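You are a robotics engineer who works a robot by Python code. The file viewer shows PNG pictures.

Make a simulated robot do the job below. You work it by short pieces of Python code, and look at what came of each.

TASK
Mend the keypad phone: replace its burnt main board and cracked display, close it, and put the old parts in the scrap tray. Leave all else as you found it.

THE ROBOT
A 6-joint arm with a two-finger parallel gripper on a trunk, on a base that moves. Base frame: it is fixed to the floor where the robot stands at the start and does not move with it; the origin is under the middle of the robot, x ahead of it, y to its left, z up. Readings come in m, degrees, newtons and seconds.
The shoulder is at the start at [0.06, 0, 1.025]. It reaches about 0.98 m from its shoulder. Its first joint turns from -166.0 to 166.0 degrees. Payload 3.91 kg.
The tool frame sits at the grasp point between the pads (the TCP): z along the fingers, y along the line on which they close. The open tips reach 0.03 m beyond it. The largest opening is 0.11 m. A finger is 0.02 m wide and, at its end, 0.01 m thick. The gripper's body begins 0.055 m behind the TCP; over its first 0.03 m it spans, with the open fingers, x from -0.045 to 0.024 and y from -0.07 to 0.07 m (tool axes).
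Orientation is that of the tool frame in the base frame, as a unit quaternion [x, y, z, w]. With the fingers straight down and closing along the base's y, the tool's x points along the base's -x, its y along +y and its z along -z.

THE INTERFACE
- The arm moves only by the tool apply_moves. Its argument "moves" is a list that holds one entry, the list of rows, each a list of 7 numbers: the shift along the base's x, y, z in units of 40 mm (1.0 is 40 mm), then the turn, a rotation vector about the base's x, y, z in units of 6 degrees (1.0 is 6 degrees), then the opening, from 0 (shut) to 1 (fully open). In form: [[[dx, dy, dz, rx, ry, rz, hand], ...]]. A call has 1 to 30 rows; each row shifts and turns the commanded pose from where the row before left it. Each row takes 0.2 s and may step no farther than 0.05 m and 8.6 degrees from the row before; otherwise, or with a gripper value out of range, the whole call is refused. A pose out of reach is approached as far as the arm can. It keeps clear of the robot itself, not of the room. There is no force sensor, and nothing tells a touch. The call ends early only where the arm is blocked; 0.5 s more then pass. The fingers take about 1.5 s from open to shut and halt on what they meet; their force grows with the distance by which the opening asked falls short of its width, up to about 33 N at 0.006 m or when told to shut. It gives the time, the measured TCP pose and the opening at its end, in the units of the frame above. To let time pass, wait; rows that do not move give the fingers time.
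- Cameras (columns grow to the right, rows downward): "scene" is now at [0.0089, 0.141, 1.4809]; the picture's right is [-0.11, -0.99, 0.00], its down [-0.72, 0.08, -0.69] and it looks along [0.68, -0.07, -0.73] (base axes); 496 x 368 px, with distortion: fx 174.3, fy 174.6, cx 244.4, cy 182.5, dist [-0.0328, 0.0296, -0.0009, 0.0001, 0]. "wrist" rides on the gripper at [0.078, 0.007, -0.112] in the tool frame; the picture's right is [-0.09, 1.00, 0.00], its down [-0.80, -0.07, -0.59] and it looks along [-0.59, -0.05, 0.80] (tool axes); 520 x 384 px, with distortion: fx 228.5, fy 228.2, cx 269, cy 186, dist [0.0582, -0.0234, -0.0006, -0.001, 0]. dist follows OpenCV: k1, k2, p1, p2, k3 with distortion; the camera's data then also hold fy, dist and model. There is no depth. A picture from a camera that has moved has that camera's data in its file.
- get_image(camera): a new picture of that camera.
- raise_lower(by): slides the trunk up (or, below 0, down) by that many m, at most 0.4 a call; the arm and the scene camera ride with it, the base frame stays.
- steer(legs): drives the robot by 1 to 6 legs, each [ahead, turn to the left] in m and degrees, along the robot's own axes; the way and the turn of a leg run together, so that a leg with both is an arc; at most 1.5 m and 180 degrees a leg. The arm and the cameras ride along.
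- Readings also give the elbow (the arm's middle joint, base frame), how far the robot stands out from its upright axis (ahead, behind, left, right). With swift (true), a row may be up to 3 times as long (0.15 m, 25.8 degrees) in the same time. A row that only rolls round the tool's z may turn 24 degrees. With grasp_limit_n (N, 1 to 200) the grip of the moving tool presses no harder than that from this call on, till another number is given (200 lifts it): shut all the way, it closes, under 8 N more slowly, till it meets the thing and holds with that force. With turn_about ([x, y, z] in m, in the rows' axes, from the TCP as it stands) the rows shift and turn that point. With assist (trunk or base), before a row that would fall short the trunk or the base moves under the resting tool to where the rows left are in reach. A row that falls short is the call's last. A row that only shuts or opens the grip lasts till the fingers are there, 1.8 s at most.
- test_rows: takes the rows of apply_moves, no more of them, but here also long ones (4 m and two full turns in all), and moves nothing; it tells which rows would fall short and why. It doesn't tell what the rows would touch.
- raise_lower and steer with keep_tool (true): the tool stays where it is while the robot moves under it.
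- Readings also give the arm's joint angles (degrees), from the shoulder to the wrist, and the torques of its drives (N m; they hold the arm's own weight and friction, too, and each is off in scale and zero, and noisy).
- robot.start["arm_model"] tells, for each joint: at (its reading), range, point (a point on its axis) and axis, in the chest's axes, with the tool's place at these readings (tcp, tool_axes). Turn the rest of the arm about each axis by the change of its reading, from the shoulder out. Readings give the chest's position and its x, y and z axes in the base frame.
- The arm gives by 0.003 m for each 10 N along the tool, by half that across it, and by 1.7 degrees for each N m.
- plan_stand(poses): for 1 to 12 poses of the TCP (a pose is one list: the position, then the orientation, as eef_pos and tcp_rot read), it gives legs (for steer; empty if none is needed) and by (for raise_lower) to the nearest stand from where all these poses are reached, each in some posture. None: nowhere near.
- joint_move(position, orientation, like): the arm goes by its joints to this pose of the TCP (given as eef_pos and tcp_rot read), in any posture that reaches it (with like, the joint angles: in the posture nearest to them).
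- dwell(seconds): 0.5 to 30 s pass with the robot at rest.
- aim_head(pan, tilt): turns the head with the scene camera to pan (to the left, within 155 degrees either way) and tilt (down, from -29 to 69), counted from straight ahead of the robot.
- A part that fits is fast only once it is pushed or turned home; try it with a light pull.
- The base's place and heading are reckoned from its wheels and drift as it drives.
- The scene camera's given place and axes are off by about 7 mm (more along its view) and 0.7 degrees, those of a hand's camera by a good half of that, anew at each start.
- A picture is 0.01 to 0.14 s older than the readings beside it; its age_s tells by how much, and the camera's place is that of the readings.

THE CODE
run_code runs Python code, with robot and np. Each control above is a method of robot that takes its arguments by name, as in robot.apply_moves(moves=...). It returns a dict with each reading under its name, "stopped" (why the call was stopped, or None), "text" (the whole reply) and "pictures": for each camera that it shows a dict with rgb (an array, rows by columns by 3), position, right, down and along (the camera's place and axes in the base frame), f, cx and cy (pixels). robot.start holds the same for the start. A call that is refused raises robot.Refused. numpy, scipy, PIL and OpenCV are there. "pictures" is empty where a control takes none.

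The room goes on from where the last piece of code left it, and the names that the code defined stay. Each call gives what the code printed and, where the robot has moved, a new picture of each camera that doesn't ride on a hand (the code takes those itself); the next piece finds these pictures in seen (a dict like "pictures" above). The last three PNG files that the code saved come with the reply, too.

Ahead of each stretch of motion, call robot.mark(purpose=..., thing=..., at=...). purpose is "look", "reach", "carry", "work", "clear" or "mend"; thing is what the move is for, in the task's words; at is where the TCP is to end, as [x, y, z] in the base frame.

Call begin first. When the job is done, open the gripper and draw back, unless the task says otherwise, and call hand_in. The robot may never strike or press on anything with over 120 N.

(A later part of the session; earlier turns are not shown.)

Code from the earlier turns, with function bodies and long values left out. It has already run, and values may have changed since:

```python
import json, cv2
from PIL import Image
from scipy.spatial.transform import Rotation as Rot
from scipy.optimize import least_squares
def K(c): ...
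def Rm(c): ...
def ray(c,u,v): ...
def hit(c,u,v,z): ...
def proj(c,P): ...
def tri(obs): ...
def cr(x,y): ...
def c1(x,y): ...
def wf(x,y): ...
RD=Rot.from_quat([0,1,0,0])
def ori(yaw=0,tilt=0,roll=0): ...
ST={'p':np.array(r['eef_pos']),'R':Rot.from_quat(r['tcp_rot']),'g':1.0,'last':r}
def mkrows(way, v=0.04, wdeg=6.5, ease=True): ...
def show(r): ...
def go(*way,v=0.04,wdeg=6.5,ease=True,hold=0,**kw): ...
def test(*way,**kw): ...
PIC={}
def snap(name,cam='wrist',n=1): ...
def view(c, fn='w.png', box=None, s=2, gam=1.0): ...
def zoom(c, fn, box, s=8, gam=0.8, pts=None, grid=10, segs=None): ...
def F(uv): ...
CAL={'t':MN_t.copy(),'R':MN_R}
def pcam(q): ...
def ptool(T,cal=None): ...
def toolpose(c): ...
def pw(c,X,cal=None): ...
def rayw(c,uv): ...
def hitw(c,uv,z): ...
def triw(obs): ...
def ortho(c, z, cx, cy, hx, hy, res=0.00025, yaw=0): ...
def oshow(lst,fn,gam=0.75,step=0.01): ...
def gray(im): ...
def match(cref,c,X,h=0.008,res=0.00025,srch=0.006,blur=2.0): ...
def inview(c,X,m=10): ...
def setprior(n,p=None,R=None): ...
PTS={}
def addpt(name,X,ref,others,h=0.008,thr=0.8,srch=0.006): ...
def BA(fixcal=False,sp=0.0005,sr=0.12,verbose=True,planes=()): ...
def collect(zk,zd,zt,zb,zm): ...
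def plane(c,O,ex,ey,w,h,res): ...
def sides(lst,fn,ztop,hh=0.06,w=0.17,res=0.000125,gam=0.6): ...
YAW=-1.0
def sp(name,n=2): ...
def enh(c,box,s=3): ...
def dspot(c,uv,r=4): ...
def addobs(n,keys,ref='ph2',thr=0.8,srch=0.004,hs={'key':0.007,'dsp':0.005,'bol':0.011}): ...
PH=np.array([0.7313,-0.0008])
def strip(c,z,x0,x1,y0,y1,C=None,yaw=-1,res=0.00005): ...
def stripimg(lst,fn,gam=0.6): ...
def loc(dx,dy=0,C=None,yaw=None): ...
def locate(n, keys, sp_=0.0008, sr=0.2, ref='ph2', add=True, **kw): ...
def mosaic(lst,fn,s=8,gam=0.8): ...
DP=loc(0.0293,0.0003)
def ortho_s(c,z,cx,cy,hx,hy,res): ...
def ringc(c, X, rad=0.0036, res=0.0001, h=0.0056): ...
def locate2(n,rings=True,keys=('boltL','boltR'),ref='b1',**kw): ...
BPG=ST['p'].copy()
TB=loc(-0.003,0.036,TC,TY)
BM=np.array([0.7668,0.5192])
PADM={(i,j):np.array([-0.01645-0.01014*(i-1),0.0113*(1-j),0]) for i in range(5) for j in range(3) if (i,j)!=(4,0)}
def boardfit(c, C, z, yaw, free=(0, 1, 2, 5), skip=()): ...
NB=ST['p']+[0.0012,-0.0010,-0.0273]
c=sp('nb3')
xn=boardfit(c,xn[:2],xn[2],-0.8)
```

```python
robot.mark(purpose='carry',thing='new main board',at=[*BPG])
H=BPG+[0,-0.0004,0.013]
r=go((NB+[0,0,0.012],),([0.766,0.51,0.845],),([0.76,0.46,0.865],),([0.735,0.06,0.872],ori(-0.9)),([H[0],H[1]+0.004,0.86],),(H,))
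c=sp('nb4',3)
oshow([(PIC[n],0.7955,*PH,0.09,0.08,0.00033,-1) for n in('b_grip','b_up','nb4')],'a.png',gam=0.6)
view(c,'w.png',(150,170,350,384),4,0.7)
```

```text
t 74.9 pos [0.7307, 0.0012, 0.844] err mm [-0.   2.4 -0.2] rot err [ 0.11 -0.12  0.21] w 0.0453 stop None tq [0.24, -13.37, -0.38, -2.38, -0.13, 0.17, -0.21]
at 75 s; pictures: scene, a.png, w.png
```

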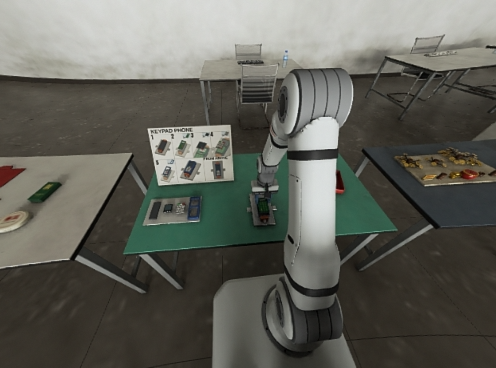

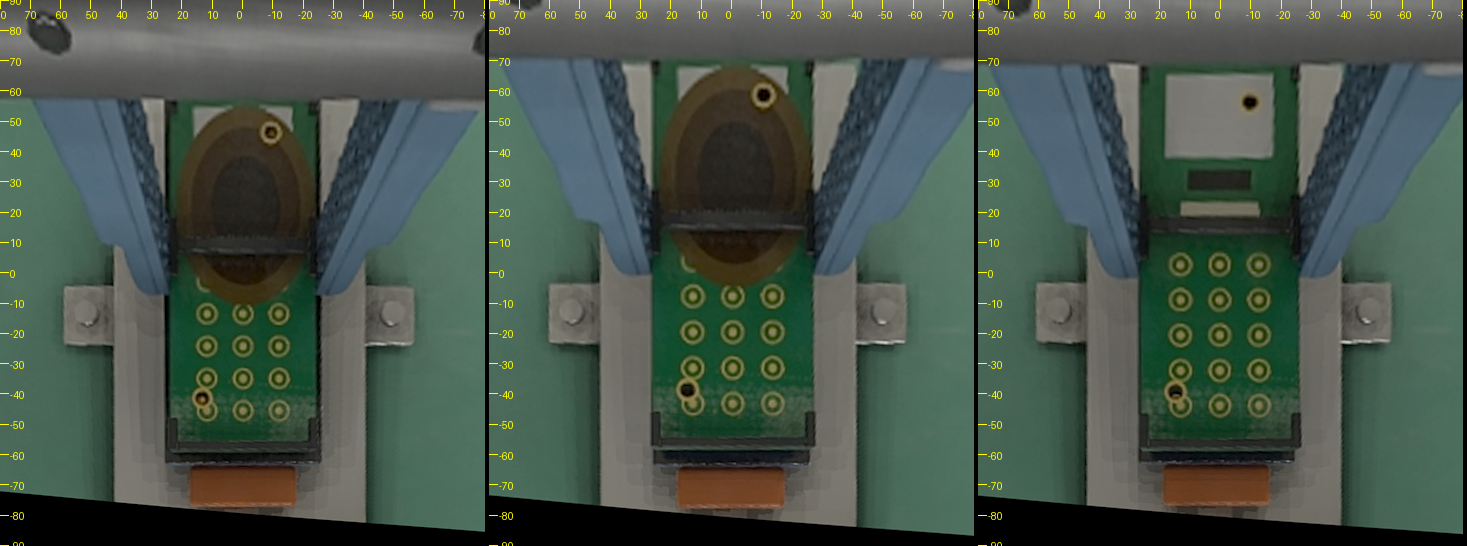

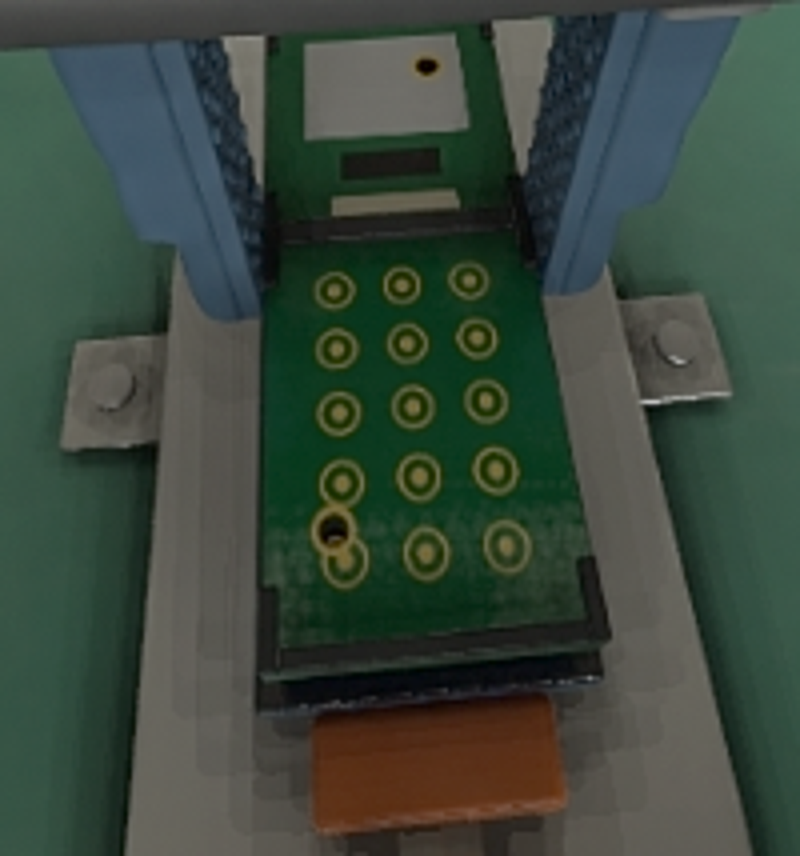

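```python
def match3(cref,c,X,h=0.005,res=0.0002,srch=0.003,blur=1.5):
    def ft(im):
        f=cv2.GaussianBlur(im.astype(np.float32),(0,0),blur);l=np.log(f+8)
        return np.dstack([l.mean(2)*0.6,(l[...,0]-l[...,1])*1.5]).astype(np.float32)
    a=ft(ortho(cref,X[2],X[0],X[1],h,h,res));b=ft(ortho(c,X[2],X[0],X[1],h+srch,h+srch,res))
    m=cv2.matchTemplate(b,a,cv2.TM_CCOEFF_NORMED);i,j=np.unravel_index(m.argmax(),m.shape);sc=m[i,j]
    if not(0<i<m.shape[0]-1 and 0<j<m.shape[1]-1): return None,0
    di=.5*(m[i-1,j]-m[i+1,j])/(m[i-1,j]-2*m[i,j]+m[i+1,j]);dj=.5*(m[i,j-1]-m[i,j+1])/(m[i,j-1]-2*m[i,j]+m[i,j+1]);n=(m.shape[0]-1)/2
    return pw(c,np.array(X)+[-(i+di-n)*res,-(j+dj-n)*res,0])[0],sc
JIG={'orL':(np.r_[loc(-0.0765,0.0170),0.7955],0.0035),'orR':(np.r_[loc(-0.0765,-0.0165),0.7955],0.0035),
'tLa':(np.r_[loc(0.009,0.071),0.7603],0.005),'tLb':(np.r_[loc(-0.010,0.071),0.7603],0.005),'tRa':(np.r_[loc(0.009,-0.071),0.7603],0.005),'tRb':(np.r_[loc(-0.010,-0.071),0.7603],0.005),
'bL':(np.r_[loc(0,0.0615),0.763],0.005),'bR':(np.r_[loc(0,-0.062),0.763],0.005)}
def relpose(n,ref,pts,thr=0.8,sp_=0.001,sr=0.25,verbose=True):
    c=PIC[n];toolpose(c);X=[];U=[];used=[]
    for it in range(2):
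        X=[];U=[];used=[]
        for k,(P,h) in pts.items():
            if inview(c,P,6) and inview(PIC[ref],P,6):
                uv,sc=match3(PIC[ref],c,P,h)
                if sc>thr:X.append(P);U.append(uv);used.append(k)
        X=np.array(X);U=np.array(U)
        f=lambda x:np.r_[x[:3]/sp_,x[3:]/np.radians(sr),((ptool((Rot.from_rotvec(x[3:])*c['R0']).inv().apply(X-c['P0']-x[:3]))-U)/0.15).ravel()]
        s=least_squares(f,np.zeros(6),x_scale=1e-3,loss='soft_l1');c['P']=c['P0']+s.x[:3];c['R']=Rot.from_rotvec(s.x[3:])*c['R0']
    tip=c['P']+c['R'].apply([0,0,0.03])
    if verbose: print(n,used,'tip',tip,'vs cmd mm',np.round((tip+[0,0,.03]-c['cmd'])*1e3,2),'rot',np.round(np.degrees((c['R']*ori(YAW).inv()).as_rotvec()),2),'rms',round(float(np.sqrt((s.fun[6:]**2).mean())*.15),2))
    return tip
BT=np.array([0.73135,-0.0005,0.8029])
def bchk(n,ref='b_grip'):
    relpose(n,ref,JIG);c=PIC[n];P=c['P']+c['R'].apply([0.0005,-0.0001,0.028])
    x=boardfit(c,P[:2],P[2],-0.9);print('   off target mm',np.round((x[:3]-BT)*1e3,2),'yaw',np.round(np.degrees(x[5])+0.87,2));return x
relpose('b_up','b_grip',JIG);relpose('b2','b_grip',JIG)
x=bchk('nb4');x=bchk('nb4','b_up');x=bchk('nb4','b1')
```

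```text
b_up ['orR', 'tLa', 'tLb', 'tRa', 'tRb', 'bL', 'bR'] tip [ 0.7314 -0.0003  0.8163] vs cmd mm [ 0.71  0.54 -0.73] rot [0.15 0.05 0.06] rms 0.14
b2 ['orR', 'tLa', 'tLb', 'tRa', 'tRb', 'bL', 'bR'] tip [ 0.7313 -0.0004  0.8011] vs cmd mm [ 0.57  0.39 -0.06] rot [0.2  0.17 0.02] rms 0.1
nb4 ['orR', 'tLa', 'tLb', 'tRa', 'tRb', 'bL', 'bR'] tip [ 0.7307 -0.0008  0.8147] vs cmd mm [0.   0.35 0.55] rot [0.2  0.09 0.33] rms 0.15
14 board [ 0.7302 -0.001   0.8167] [ 0.    0.   -0.79] rms 0.07 in tool mm [ 0.48 -0.13 28.05] [ 0.2  -0.1   0.12]
   off target mm [-1.12 -0.47 13.79] yaw 0.08
nb4 ['orR', 'tLa', 'tLb', 'tRa', 'tRb', 'bL', 'bR'] tip [ 0.7307 -0.0008  0.8148] vs cmd mm [-0.01  0.35  0.57] rot [0.19 0.07 0.33] rms 0.08
14 board [ 0.7302 -0.001   0.8167] [ 0.    0.   -0.79] rms 0.07 in tool mm [ 0.48 -0.12 28.05] [ 0.18 -0.07  0.12]
   off target mm [-1.14 -0.46 13.82] yaw 0.08
nb4 ['orR', 'tLa', 'tLb', 'tRa', 'tRb', 'bL', 'bR'] tip [ 0.7307 -0.0004  0.8153] vs cmd mm [-0.04  0.83  1.12] rot [-0.09 -0.01  0.32] rms 0.15
14 board [ 0.7302 -0.0005  0.8173] [ 0.    0.   -0.78] rms 0.08 in tool mm [ 0.49 -0.12 28.05] [-0.09  0.01  0.1 ]
   off target mm [-1.18  0.03 14.37] yaw 0.09
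at 75 s; pictures: none, as the robot has not moved
```

```python
r=go((ST['p']+[0.0011,0.00035,-0.0075],ori(-1.0)),v=0.004)
c=sp('nb5',3);x=bchk('nb5')
Image.fromarray(np.hstack([np.array(zoom(PIC[n],None,(190,170,330,384),5,0.7)) for n in('b_grip','nb5')])).save('w.png')
```

```text
t 75.6 pos [0.732, 0.002, 0.8378] err mm [0.2 2.8 1.1] rot err [-0.   -0.11 -0.15] w 0.0453 stop None tq [0.7, -13.72, -0.53, -2.67, 0.01, 0.01, -0.29]
nb5 ['orR', 'tLa', 'tLb', 'tRa', 'tRb', 'bL', 'bR'] tip [0.7312 0.0006 0.8074] vs cmd mm [-0.62  1.44  0.68] rot [ 0.3  -0.07 -0.09] rms 0.15
14 board [0.7307 0.0005 0.8094] [ 0.    0.   -1.23] rms 0.07 in tool mm [ 0.5  -0.13 28.03] [0.3  0.06 0.14]
   off target mm [-0.68  0.97  6.46] yaw -0.36
at 76 s; pictures: scene, w.png
```

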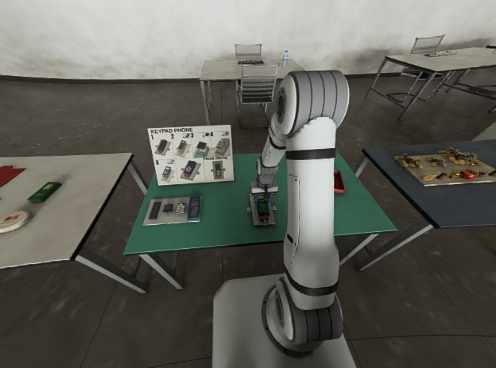

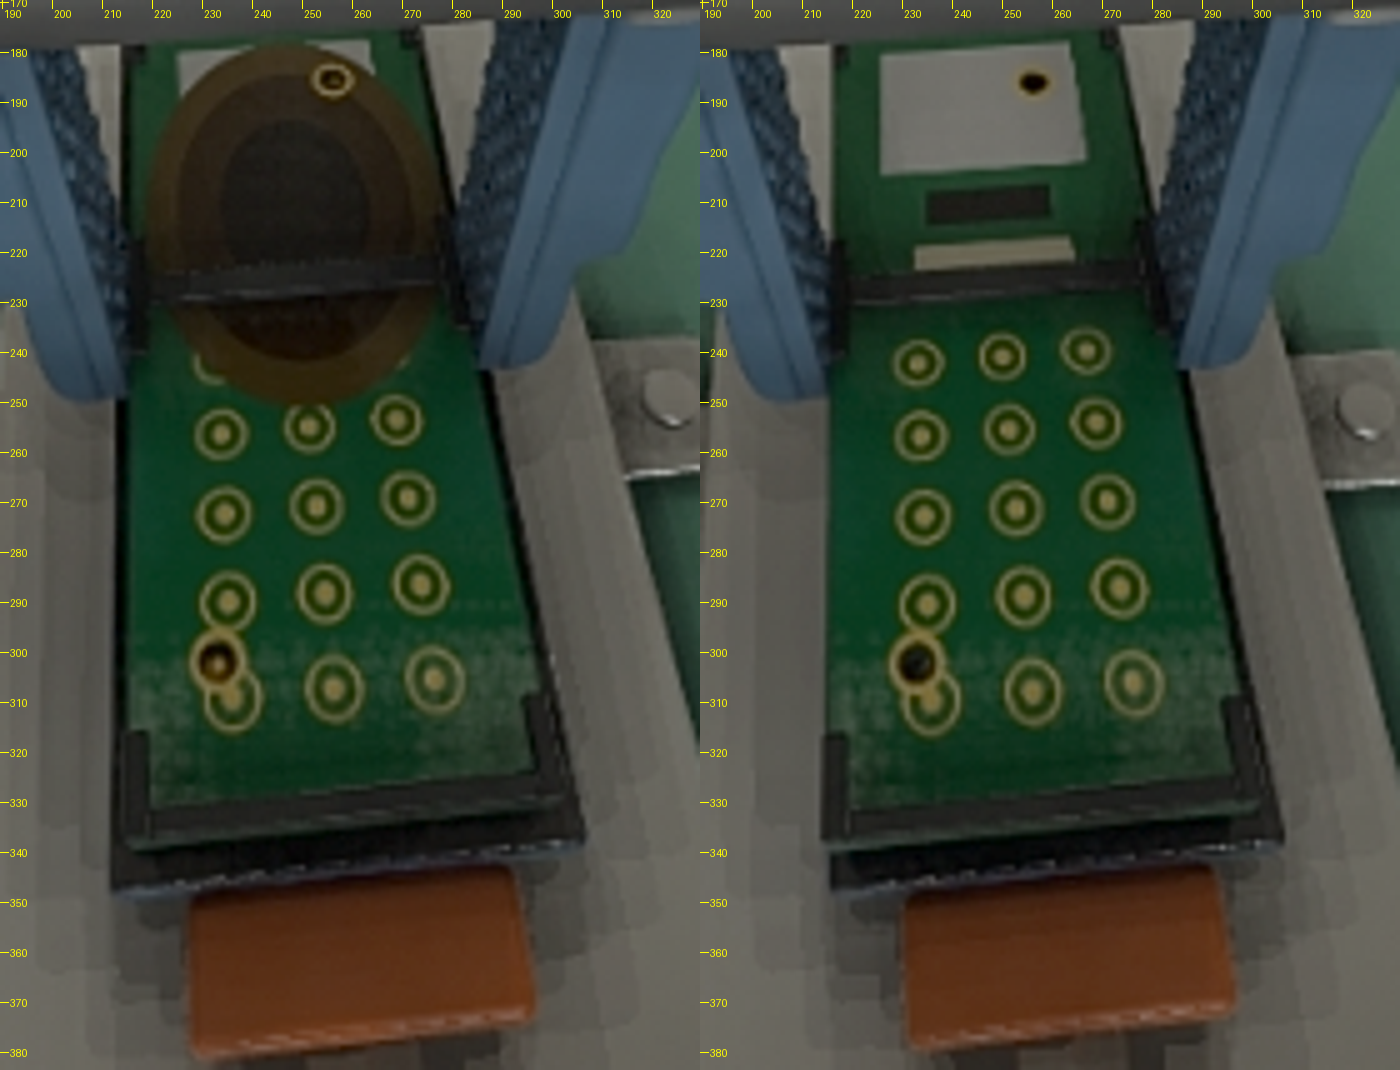

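```python
r=go((ST['p']+[0.0005,-0.0007,-0.0022],ori(-0.88)),v=0.002)
c=sp('nb6',3);x=bchk('nb6')
```

```text
t 76.3 pos [0.7314, 0.0012, 0.8354] err mm [-0.9  2.7  0.9] rot err [-0.   -0.11 -0.27] w 0.0453 stop None tq [0.07, -13.93, -0.59, -2.75, -0.11, 0.09, -0.26]
nb6 ['orR', 'tLa', 'tLb', 'tRa', 'tRb', 'bL', 'bR'] tip [ 0.732  -0.0008  0.8054] vs cmd mm [-0.27  0.76  0.93] rot [ 0.33 -0.32 -0.12] rms 0.17
14 board [ 0.7315 -0.0009  0.8074] [ 0.    0.   -1.27] rms 0.08 in tool mm [ 0.54 -0.12 28.02] [0.34 0.31 0.14]
   off target mm [ 0.13 -0.41  4.5 ] yaw -0.4
at 76 s; pictures: scene
```

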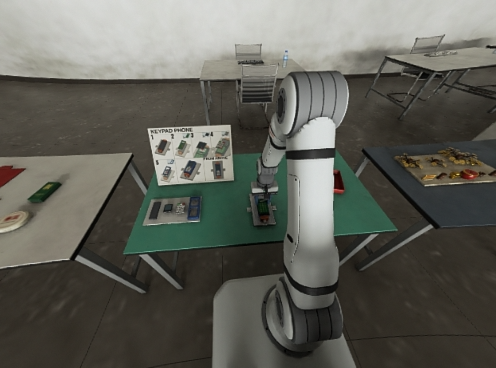

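```python
robot.mark(purpose='work',thing='new main board',at=[*BPG])
r=go((ST['p']+[0,0,-0.0042],ori(-0.8)),v=0.002)
c=sp('nb7',3);x=bchk('nb7')
Image.fromarray(np.hstack([np.array(zoom(PIC[n],None,(190,170,330,384),5,0.7)) for n in('b_grip','nb7')])).save('w.png')
```

```text
t 77.2 pos [0.7317, -0.0005, 0.8307] err mm [-0.6  1.   0.4] rot err [-0.   -0.11 -0.35] w 0.0453 stop None tq [0.5, -14.07, -0.65, -2.28, 0.09, 0.05, -0.29]
nb7 ['orR', 'tLa', 'tLb', 'tRa', 'tRb', 'bL', 'bR'] tip [ 0.732  -0.0007  0.8016] vs cmd mm [-0.34  0.81  1.34] rot [ 0.32 -0.33 -0.08] rms 0.1
14 board [ 0.7314 -0.0009  0.8036] [ 0.    0.   -1.23] rms 0.08 in tool mm [ 0.54 -0.13 28.01] [0.33 0.32 0.15]
   off target mm [ 0.06 -0.36  0.72] yaw -0.36
at 77 s; pictures: scene, w.png
```

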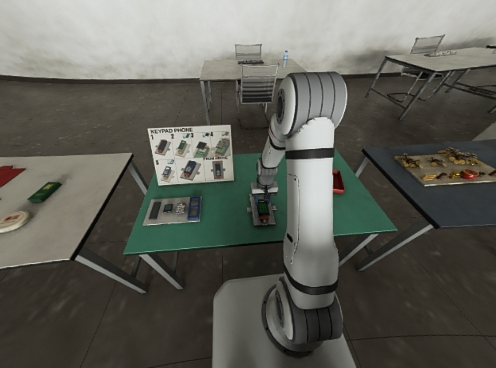

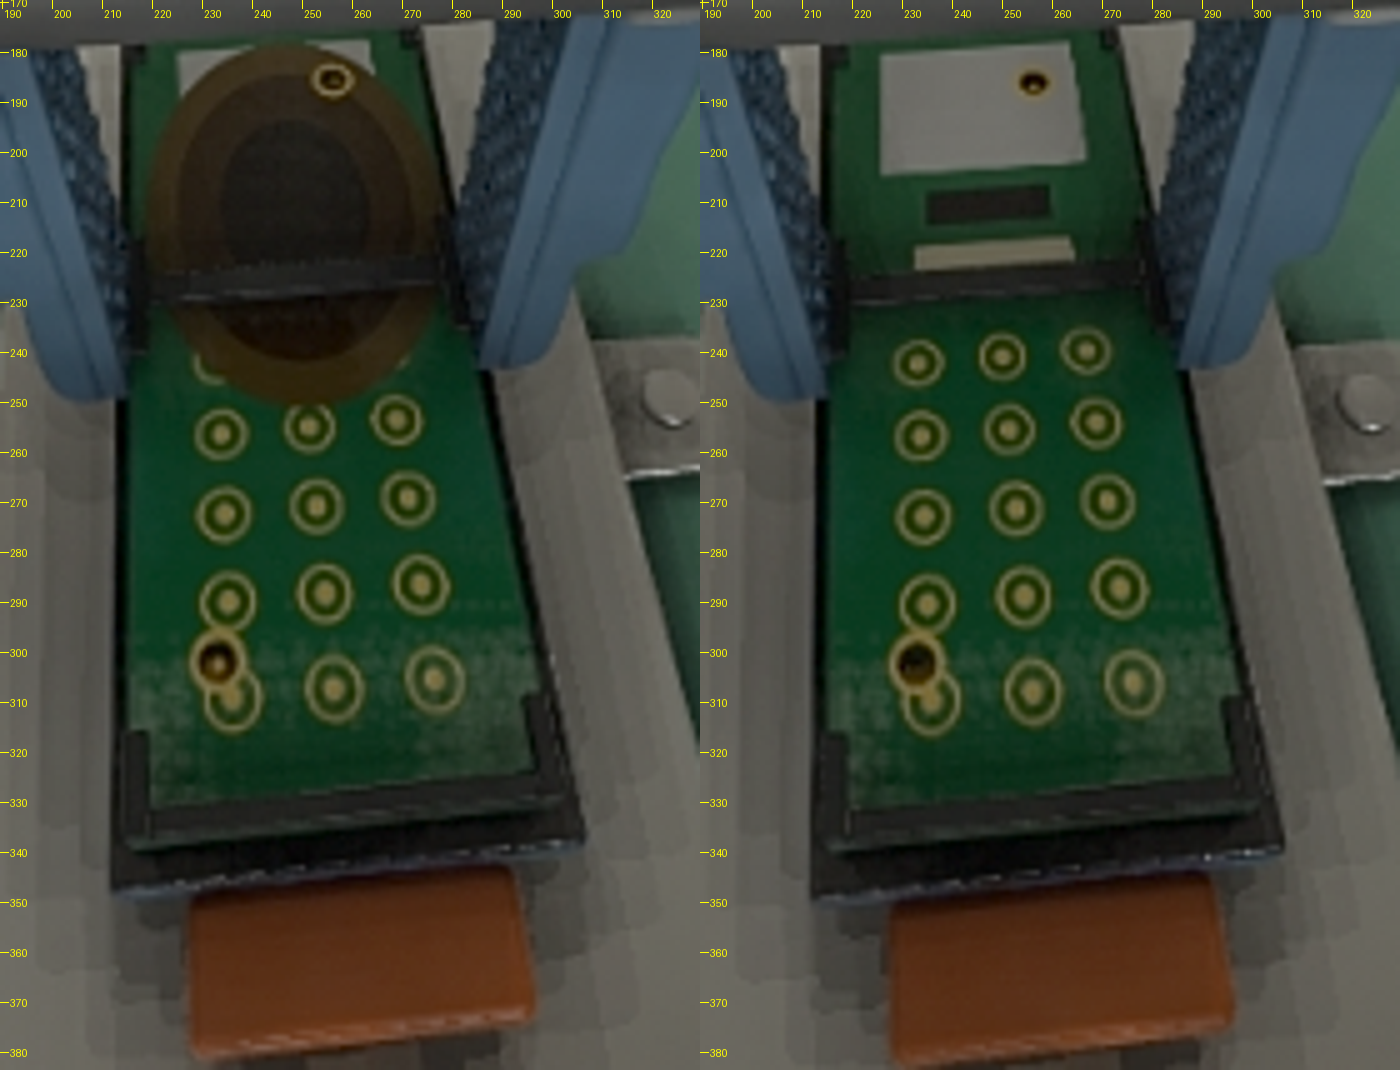

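```python
Z0=ST['p'].copy()
r=go((Z0+[0,0,-0.0055],),v=0.002)
c=sp('nb8',3);x=bchk('nb8')
Image.fromarray(np.hstack([np.array(zoom(PIC[n],None,(190,170,330,384),5,0.7)) for n in('b_grip','nb8')])).save('w.png')
```

```text
t 78.2 pos [0.7318, -0.0005, 0.8303] err mm [-0.5  1.   5.5] rot err [-0.23 -0.23 -0.  ] w 0.0453 stop None tq [0.48, -9.23, -0.57, -1.2, -0.05, -0.55, -0.33]
nb8 ['orR', 'tLa', 'tLb', 'tRa', 'tRb', 'bL', 'bR'] tip [ 0.7317 -0.0006  0.8009] vs cmd mm [-0.56  0.89  6.1 ] rot [ 0.11 -0.29  0.28] rms 0.1
14 board [ 0.7312 -0.0008  0.8029] [ 0.    0.   -0.84] rms 0.08 in tool mm [ 0.53 -0.12 28.02] [0.12 0.29 0.12]
   off target mm [-0.15 -0.26 -0.03] yaw 0.03
at 78 s; pictures: scene, w.png
```

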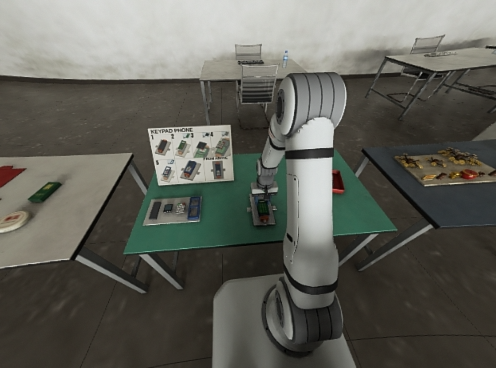

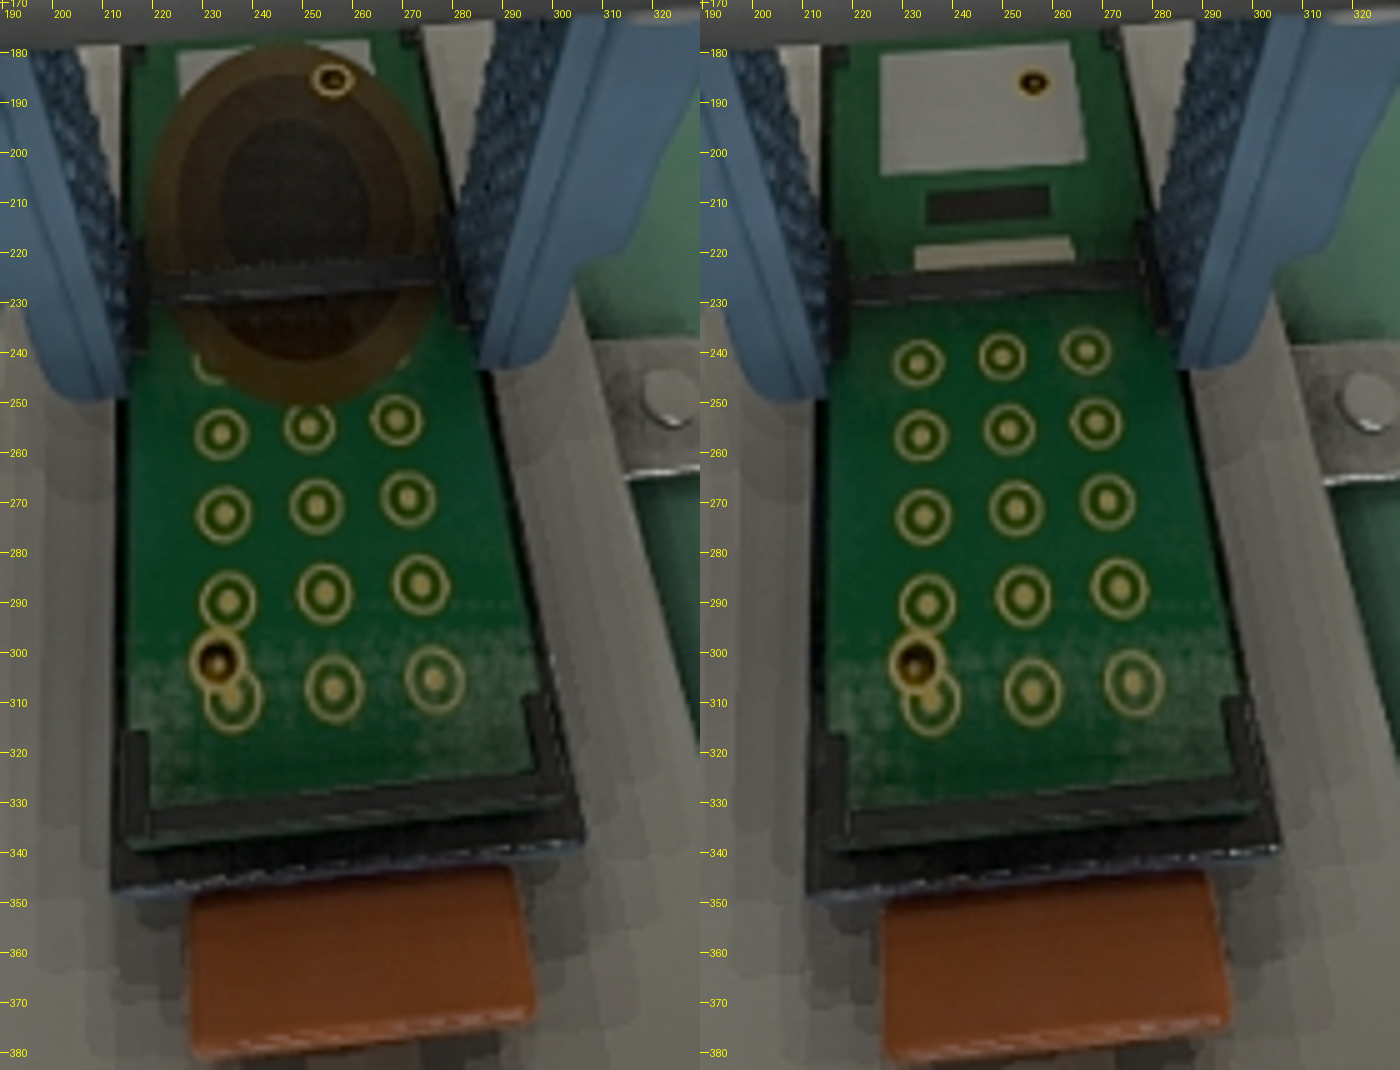

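```python
r=go(([Z0[0],Z0[1],0.8322],),v=0.003)
c=sp('nb9',3);x=bchk('nb9')
```

```text
t 79.5 pos [0.7326, -0.0002, 0.8344] err mm [0.3 1.3 2.2] rot err [-0.   -0.11  0.11] w 0.0453 stop None tq [0.35, -14.22, -0.54, -2.68, -0.07, 0.28, -0.28]
nb9 ['orR', 'tLa', 'tLb', 'tRa', 'tRb', 'bL', 'bR'] tip [ 0.7319 -0.0007  0.803 ] vs cmd mm [-0.43  0.81  0.79] rot [ 0.26 -0.41  0.38] rms 0.17
14 board [ 0.7313 -0.0009  0.805 ] [ 0.    0.   -0.78] rms 0.08 in tool mm [ 0.55 -0.13 28.01] [0.27 0.4  0.16]
   off target mm [-0.04 -0.36  2.08] yaw 0.09
at 80 s; pictures: scene
```

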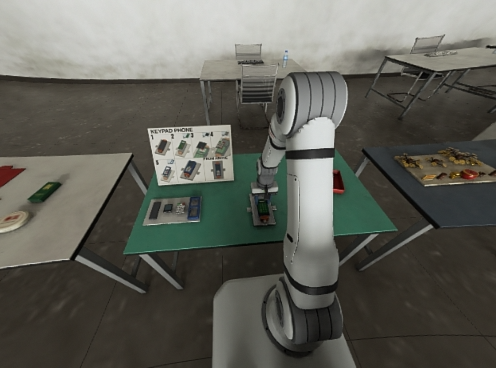

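```python
r=go(([Z0[0]-0.0002,Z0[1]+0.0002,0.8295],),([Z0[0]-0.0002,Z0[1]+0.0002,0.8205],),v=0.003,grasp_limit_n=200,hold=1)
c=sp('nb10',3);x=bchk('nb10')
Image.fromarray(np.hstack([np.array(zoom(PIC[n],None,(190,170,330,384),5,0.7)) for n in('b_grip','nb10')])).save('w.png')
```

```text
t 80.8 pos [0.7314, -0.0006, 0.8298] err mm [-0.7  0.7  9.3] rot err [-0.12 -0.23  0.11] w 0.0451 stop None tq [0.47, -6.3, -0.55, -0.1, -0.1, -0.78, -0.25]
nb10 ['orR', 'tLa', 'tLb', 'tRa', 'tRb', 'bL', 'bR'] tip [ 0.7318 -0.0008  0.8008] vs cmd mm [-0.27  0.51 10.32] rot [ 0.26 -0.47  0.33] rms 0.13
14 board [ 0.7313 -0.001   0.8028] [ 0.    0.   -0.83] rms 0.07 in tool mm [ 0.57 -0.13 27.99] [0.27 0.47 0.15]
   off target mm [-0.1  -0.46 -0.07] yaw 0.04
at 81 s; pictures: scene, w.png
```

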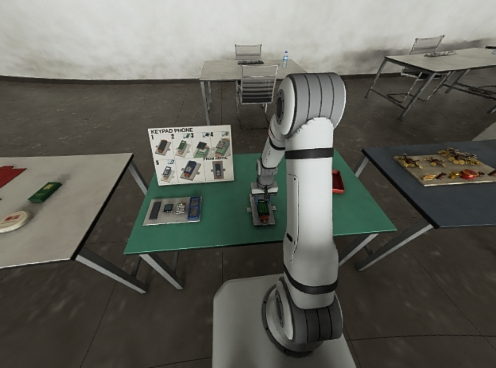

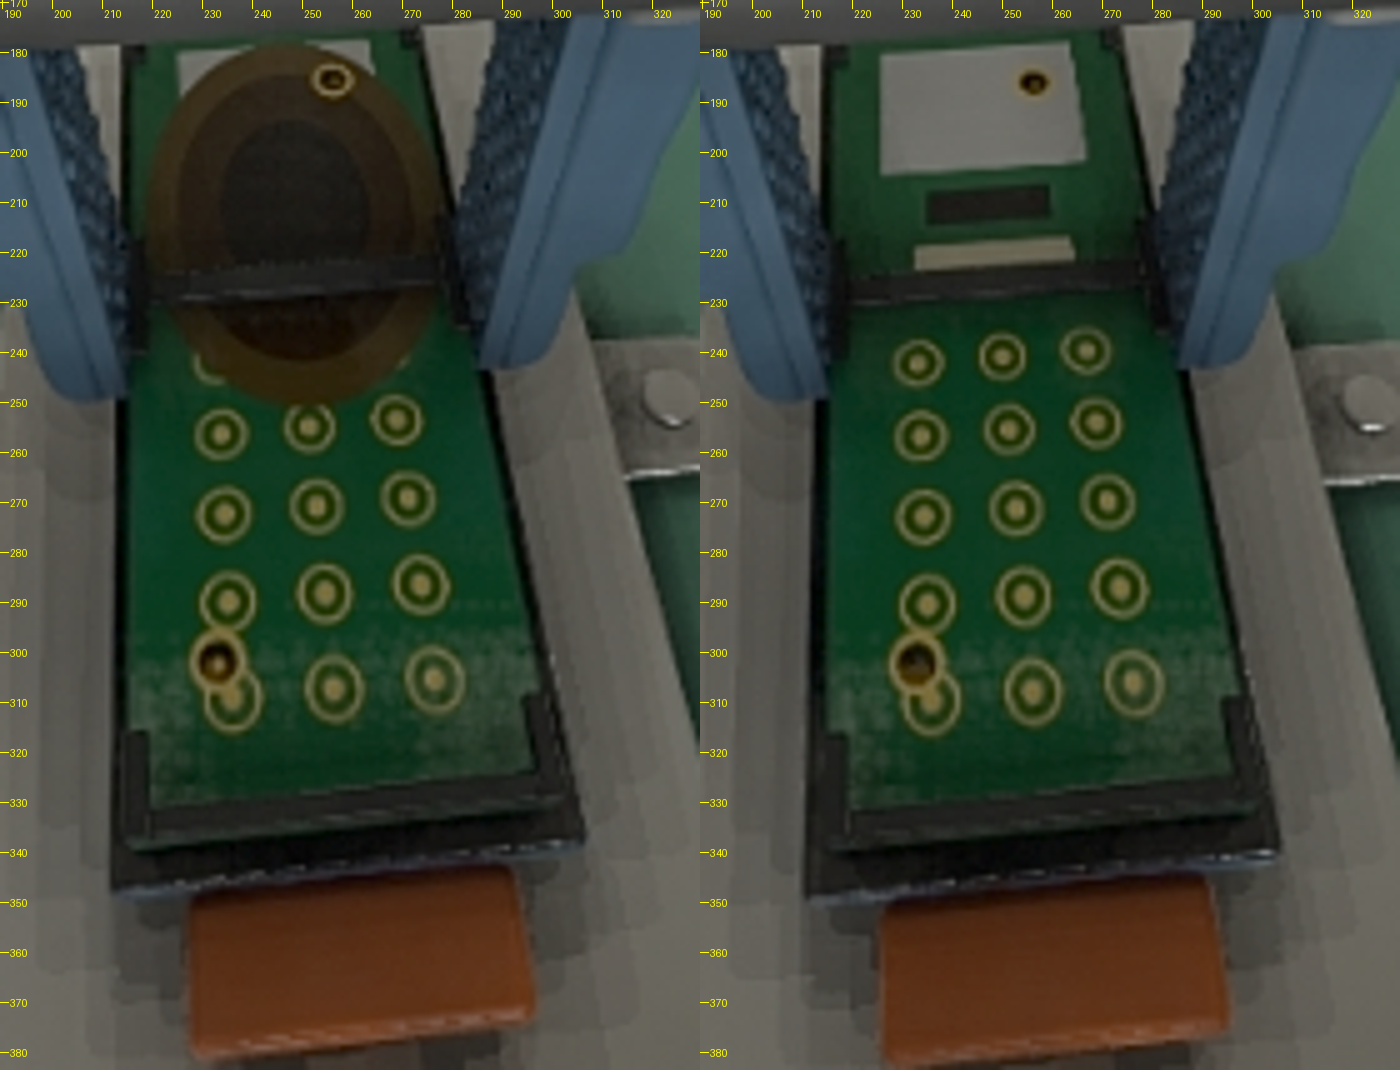

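```python
r=go(([ST['p'][0],ST['p'][1],0.8312],),v=0.003)
c=sp('nb11',3);x=bchk('nb11')
```

```text
t 82.2 pos [0.7324, 0.0, 0.8327] err mm [0.3 1.3 1.5] rot err [-0.   -0.11  0.11] w 0.0451 stop None tq [0.37, -14.14, -0.56, -2.48, -0.02, 0.11, -0.28]
nb11 ['orR', 'tLa', 'tLb', 'tRa', 'tRb', 'bL', 'bR'] tip [ 0.7317 -0.0006  0.8027] vs cmd mm [-0.42  0.73  1.49] rot [ 0.3  -0.11  0.41] rms 0.13
14 board [ 0.7312 -0.0007  0.8047] [ 0.    0.   -0.72] rms 0.07 in tool mm [ 0.5  -0.12 28.02] [0.3  0.11 0.13]
   off target mm [-0.18 -0.23  1.77] yaw 0.15
at 82 s; pictures: scene
```

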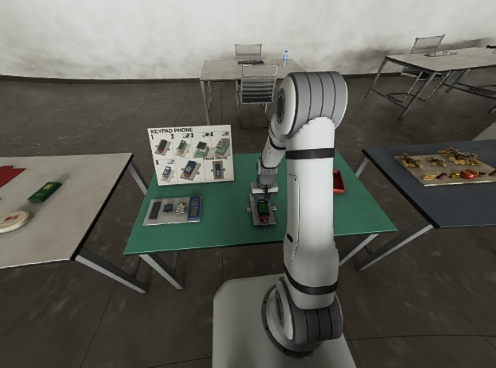

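```python
q=ST['p'].copy()
r=go(([q[0],q[1],0.8235],),v=0.003)
c=sp('nb12',3);x=bchk('nb12')
robot.mark(purpose='clear',thing='new main board',at=[q[0],q[1],0.86])
r=go(([q[0],q[1],0.8290],),v=0.006)
r=go((None,None,0.49))
r=go(([q[0],q[1],0.84],),([q[0]+0.001,q[1]+0.001,0.859],),v=0.02)
c=sp('nb13',3);relpose('nb13','b1',JIG);x=boardfit(c,BT[:2],BT[2],-0.87);print(np.round((x[:3]-BT)*1e3,2))
Image.fromarray(np.hstack([np.array(zoom(PIC[n],None,(190,170,330,384),5,0.7)) for n in('b1','nb13')])).save('w.png')
```

```text
t 83.1 pos [0.7318, -0.0003, 0.8307] err mm [-0.3  1.   7.2] rot err [-0.12 -0.23  0.11] w 0.0451 stop None tq [0.59, -8.34, -0.52, -0.89, -0.01, -0.61, -0.29]
nb12 ['orR', 'tLa', 'tLb', 'tRa', 'tRb', 'bL', 'bR'] tip [ 0.7318 -0.0007  0.8008] vs cmd mm [-0.33  0.67  7.26] rot [ 0.22 -0.2   0.41] rms 0.1
14 board [ 0.7312 -0.0008  0.8028] [ 0.    0.   -0.71] rms 0.07 in tool mm [ 0.53 -0.11 27.99] [0.22 0.2  0.12]
   off target mm [-0.11 -0.28 -0.13] yaw 0.16
t 83.6 pos [0.7319, -0.0003, 0.8307] err mm [-0.2  1.   1.7] rot err [-0.12 -0.23  0.11] w 0.0451 stop None tq [0.36, -12.83, -0.58, -2.48, 0.01, 0.02, -0.33]
t 84.1 pos [0.7308, 0.0005, 0.8304] err mm [-1.3  1.8  1.4] rot err [-0.12 -0.11  0.11] w 0.0541 stop None tq [0.9, -14.15, -0.35, -2.93, 0.04, 0.29, -0.32]
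t 85.0 pos [0.7333, 0.0007, 0.8611] err mm [0.2 1.  2.1] rot err [-0.12 -0.11  0.11] w 0.0541 stop None tq [0.89, -13.07, -0.65, -2.97, -0.01, 0.31, -0.31]
nb13 ['orR', 'tLa', 'tLb', 'tRa', 'tRb', 'bL', 'bR'] tip [0.7325 0.001  0.8306] vs cmd mm [-0.56  1.39  1.57] rot [-0.06 -0.16  0.35] rms 0.15
14 board [ 0.7314 -0.0003  0.8031] [ 0.    0.   -0.72] rms 0.09 in tool mm [ 1.23 -1.36 57.51] [-0.06  0.16  0.08]
[0.02 0.17 0.16]
at 85 s; pictures: scene, w.png
```

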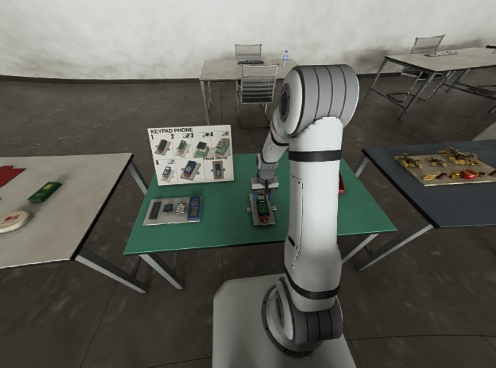

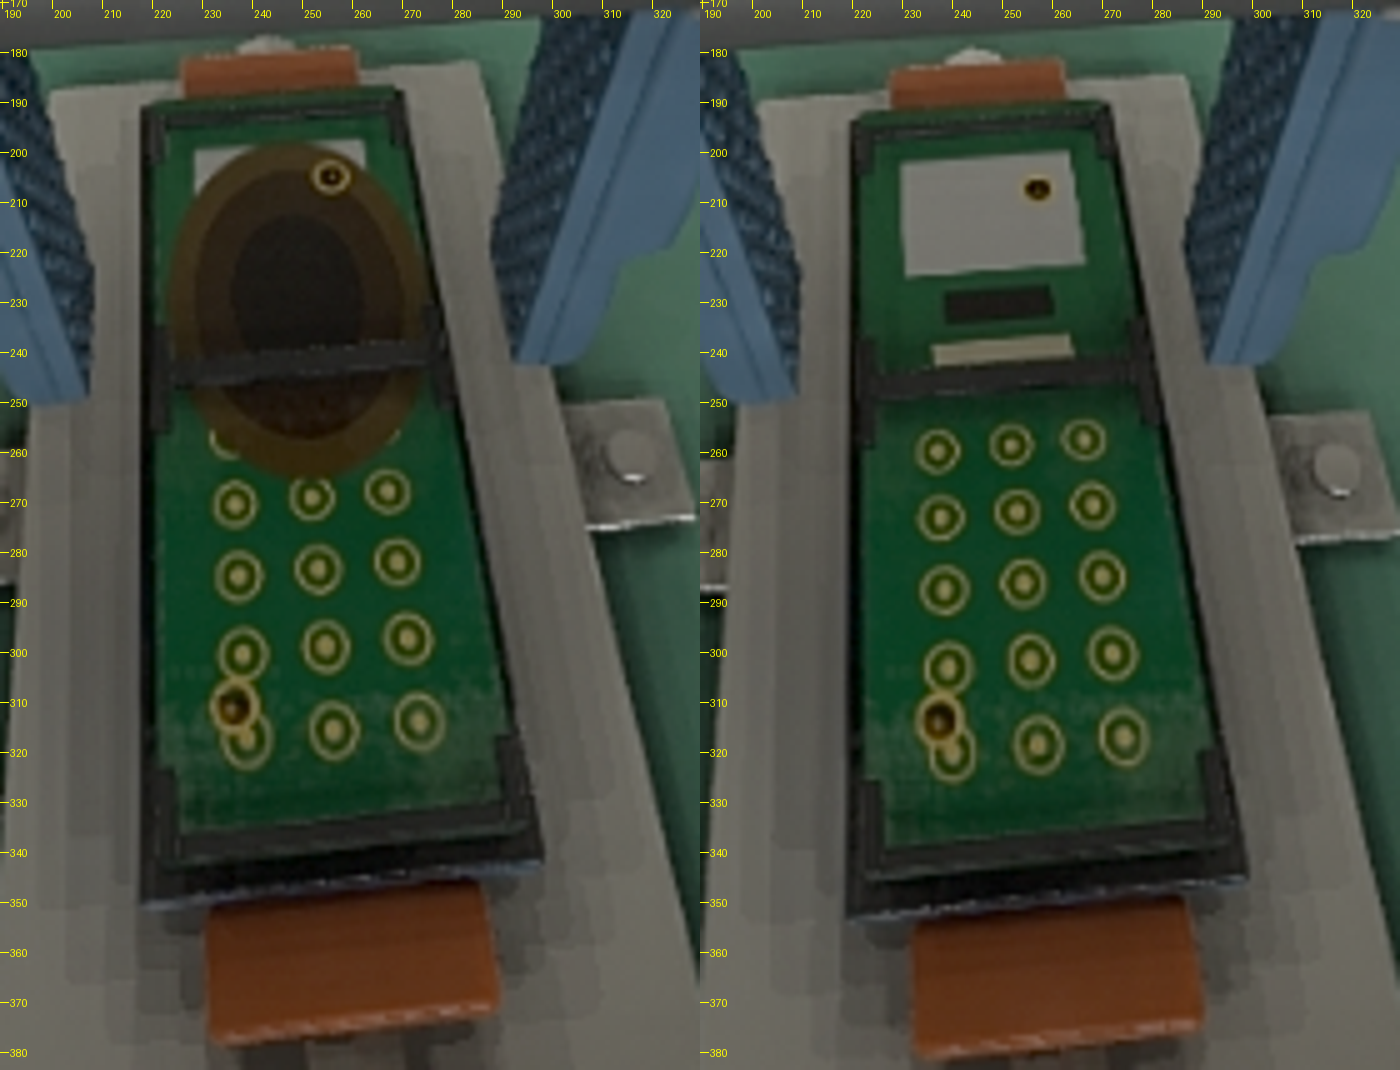

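```python
for n in('d1','d_grip'): print(n,PIC[n]['P'])
DM=np.array([0.767,0.4515])
oshow([(PIC['d_grip'],0.8087,*DP,0.03,0.025,0.00015,-0.87)]+[(PIC[n],0.7745,*DM,0.03,0.025,0.00015,-1) for n in('kp_m4','kp_m1','cov_m5')],'a.png',gam=0.6)
```

```text
d1 [ 0.7563 -0.0008  0.8583]
d_grip [ 0.7615 -0.001   0.8361]
at 85 s; pictures: a.png
```

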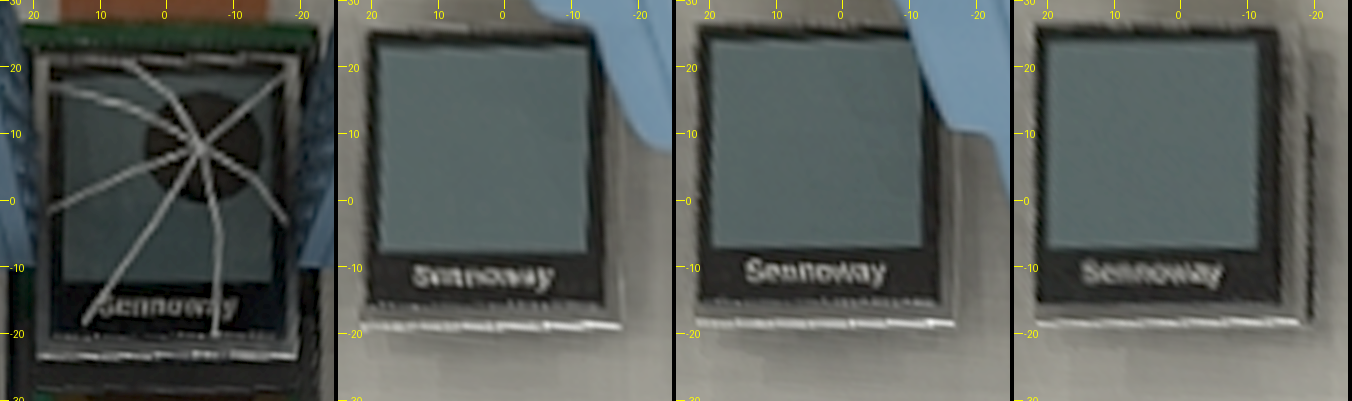

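```python
DM=np.array([0.7716,0.4543])
robot.mark(purpose='reach',thing='new display',at=[DM[0]+0.001,DM[1],0.8024])
r=go(([0.738,0.05,0.872],),([0.768,0.41,0.856],ori(-1),0.44),([DM[0],DM[1]-0.004,0.836],),([DM[0]+0.0007,DM[1]-0.001,0.824],))
c=sp('nd1',3);view(c,'w.png',(170,170,330,330),6,0.7)
def edgepos(prof,t,sign):
    g=np.gradient(cv2.GaussianBlur(prof[None].astype(np.float32),(0,0),2)[0])*sign;i=int(g[3:-3].argmax())+3
    w=np.clip(g-0.5*g[i],0,None);lo=i;hi=i
    while lo>0 and w[lo-1]>0:lo-=1
    while hi<len(g)-1 and w[hi+1]>0:hi+=1
    return float((w[lo:hi+1]*t[lo:hi+1]).sum()/w[lo:hi+1].sum())
def samp(c,x,L):
    X=x[:3]+Rot.from_rotvec(x[3:]).apply(L.reshape(-1,3));uv=pw(c,X).astype(np.float32)
    return cv2.remap(np.ascontiguousarray(c['rgb'][::-1,::-1]).astype(np.float32),uv[:,0].reshape(L.shape[:2]),uv[:,1].reshape(L.shape[:2]),cv2.INTER_CUBIC)
def edge(c,x,axis,at,span,sign,w=0.0018,ch=2):
    t=np.arange(at-w,at+w,0.00005);s=np.linspace(span[0],span[1],60);S,T=np.meshgrid(s,t,indexing='ij')
    L=np.dstack([T,S,0*S]) if axis==0 else np.dstack([S,T,0*S])
    return edgepos(np.median(samp(c,x,L)[...,ch],0),t,sign)
SW=[0.0314]
def dispfit(c,C,z,yaw,fixz=False):
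    # frame: origin on the glass, 12.5 mm beyond the middle of the screen's near edge
    x=np.array([C[0],C[1],z,0,0,np.radians(yaw)])
    for it in range(4):
        l1=edge(c,x,1,0.0157,(-0.011,-0.003),-1);l2=edge(c,x,1,0.0157,(0.003,0.014),-1)
        r1=edge(c,x,1,-0.0157,(-0.011,-0.004),1);r2=edge(c,x,1,-0.0157,(-0.003,0.014),1)
        n1=edge(c,x,0,-0.0125,(0.001,0.014),1);n2=edge(c,x,0,-0.0125,(-0.014,-0.001),1)
        wd=(l1+l2-r1-r2)/2;dyaw=(((l2-l1)/0.0155+(r2-r1)/0.013)/2+(n2-n1)/0.015)/2
        x[:3]+=Rot.from_rotvec(x[3:]).apply([(n1+n2)/2+0.0125,(l1+l2+r1+r2)/4,0]);x[5]+=dyaw*0.7
        if not fixz:
            o=c['P']+c['R'].apply(CAL['t']);x[:3]=o+(x[:3]-o)*SW[0]/wd
    T=c['R'].inv().apply(x[:3]-c['P']);Rr=np.degrees((c['R'].inv()*Rot.from_rotvec(x[3:])*RD).as_rotvec())
    print('disp',x[:3],np.round(np.degrees(x[5]),2),'wd',round(wd*1e3,2),'in tool mm',np.round(T*1e3,2),np.round(Rr,2));return x
for n in('d_grip','d2','d1','op2'): xd=dispfit(PIC[n],DP,0.8087,-0.87,True)
for n in('nd1','kp_m4','cov_m5'): xd=dispfit(PIC[n],DM,0.7748,-1,True)
print(PTS['dsp0'],PTS['dsp1'])
```

```text
t 88.2 pos [0.7719, 0.4557, 0.8256] err mm [-0.4  2.4  1.6] rot err [-0.23  0.12  0.2 ] w 0.0486 stop None tq [0.68, -21.22, -0.53, -4.16, 0.04, 0.06, -0.3]
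disp [ 0.761  -0.0011  0.8087] -1.03 wd 31.03 in tool mm [ 0.52 -0.13 27.36] [0.01 0.05 0.15]
disp [ 0.7609 -0.001   0.8087] -0.79 wd 31.08 in tool mm [ 0.25  0.05 27.82] [-0.01  0.27 -0.15]
disp [ 0.7609 -0.0011  0.8087] -1.11 wd 31.09 in tool mm [-4.4  -0.27 49.61] [0.02 0.23 0.19]
disp [ 0.7608 -0.0011  0.8087] -0.93 wd 31.03 in tool mm [-35.32  -0.08  52.87] [-0.17 -0.04  0.04]
disp [0.7722 0.4538 0.7748] -1.36 wd 31.05 in tool mm [-0.41 -0.72 49.99] [-0.16 -0.08  0.5 ]
disp [0.7718 0.4545 0.7748] -0.98 wd 30.99 in tool mm [-2.24 63.54 62.87] [-0.03  0.1  -0.02]
disp [0.7724 0.4555 0.7748] -1.02 wd 31.34 in tool mm [ -4.07 125.19  60.52] [ 0.05 -0.04  0.11]
[ 0.7678 -0.0055  0.8087] [ 0.7483 -0.0018  0.8089]
at 88 s; pictures: scene, w.png
```

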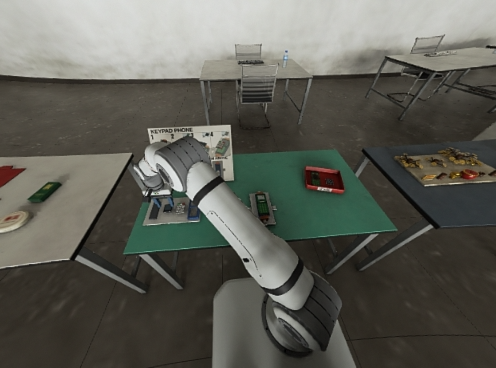

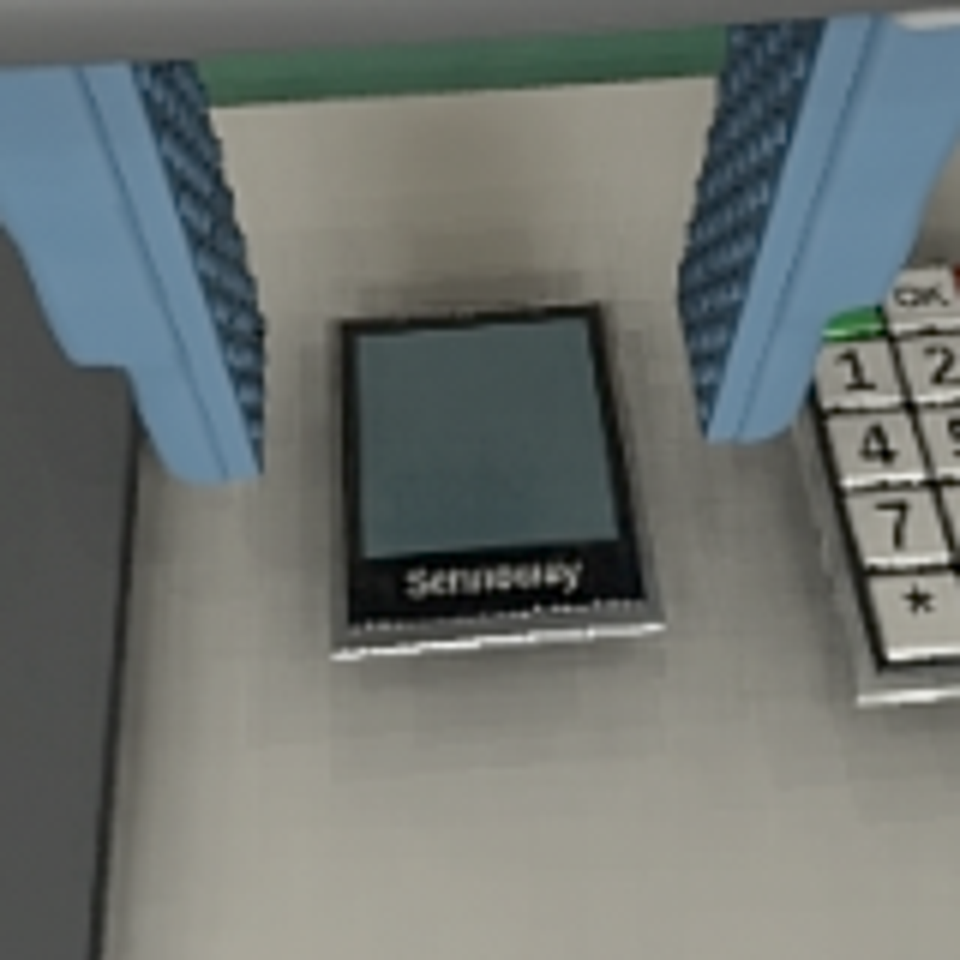

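```python
SW[0]=0.03105;DT=np.array([0.7609,-0.00108,0.8087])
ND=ST['p']+[0.0008,-0.0005,-0.0219]
r=go((ND+[0,0,0.008],ori(-1.15)),(ND,),v=0.008)
c=sp('nd2');xd=dispfit(c,DM,0.7748,-1)
print(c['P'])
```

```text
t 89.4 pos [0.7724, 0.4544, 0.8047] err mm [-0.7  1.6  2.6] rot err [-0.23  0.12  0.23] w 0.0486 stop None tq [0.61, -21.49, -0.63, -4.23, -0.03, 0.11, -0.28]
disp [0.772  0.4544 0.7744] -1.39 wd 31.05 in tool mm [ 0.99  0.59 28.98] [-0.12 -0.05  0.4 ]
[0.773  0.4539 0.8034]
at 89 s; pictures: scene
```

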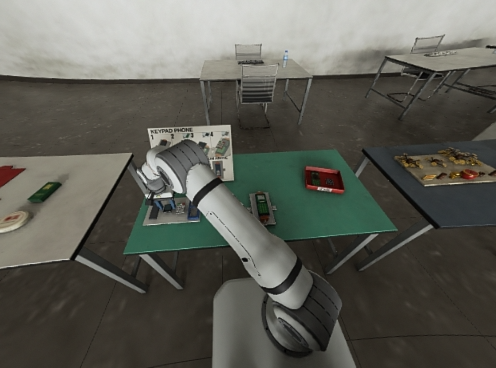

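```python
r=go((ST['p']+[-0.0002,0.0002,-0.0009],),v=0.008)
r=go((None,None,0.0),grasp_limit_n=25)
c=sp('nd3');xd=dispfit(c,DM,0.7748,-1)
Image.fromarray(np.hstack([np.array(zoom(PIC[n],None,(190,170,330,300),5,0.7)) for n in('d_grip','nd3')])).save('a.png')
TD_=c['R'].inv().apply(xd[:3]-c['P'])
if 0.037<r['width']<0.041 and 0.0268<TD_[2]<0.0288:
    robot.mark(purpose='carry',thing='new display',at=[0.7615,-0.001,0.8366])
    q=ST['p'].copy();H=np.array([DT[0]+TD_[0],DT[1]-TD_[1]-0.0008,0.846])
    r=go((q+[0,0,0.012],),([0.771,0.445,0.845],),([0.769,0.40,0.865],),([0.763,0.06,0.872],ori(-1.0)),([H[0],H[1]+0.004,0.86],),(H,))
    c=sp('nd4',3);view(c,'w.png',(170,170,330,384),5,0.7)
```

```text
t 89.7 pos [0.7723, 0.4544, 0.8048] err mm [-0.6  1.4  3.6] rot err [-0.23  0.12  0.23] w 0.0486 stop None tq [0.79, -20.59, -0.56, -4.53, -0.02, 0.11, -0.26]
t 90.7 pos [0.7732, 0.4545, 0.8036] err mm [0.3 1.5 2.4] rot err [-0.11  0.12 -0.23] w 0.039 stop None tq [0.56, -20.31, -0.63, -4.2, -0.01, 0.23, -0.25]
disp [0.7725 0.4539 0.7744] -1.81 wd 31.05 in tool mm [ 0.59 -0.11 28.49] [-0.08 -0.08  0.5 ]
t 94.0 pos [0.7612, -0.0018, 0.8479] err mm [-0.3 -0.   1.9] rot err [0.  0.  0.2] w 0.039 stop None tq [1.21, -14.27, -0.55, -3.31, 0.0, 0.07, -0.29]
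at 94 s; pictures: scene, a.png, w.png
```

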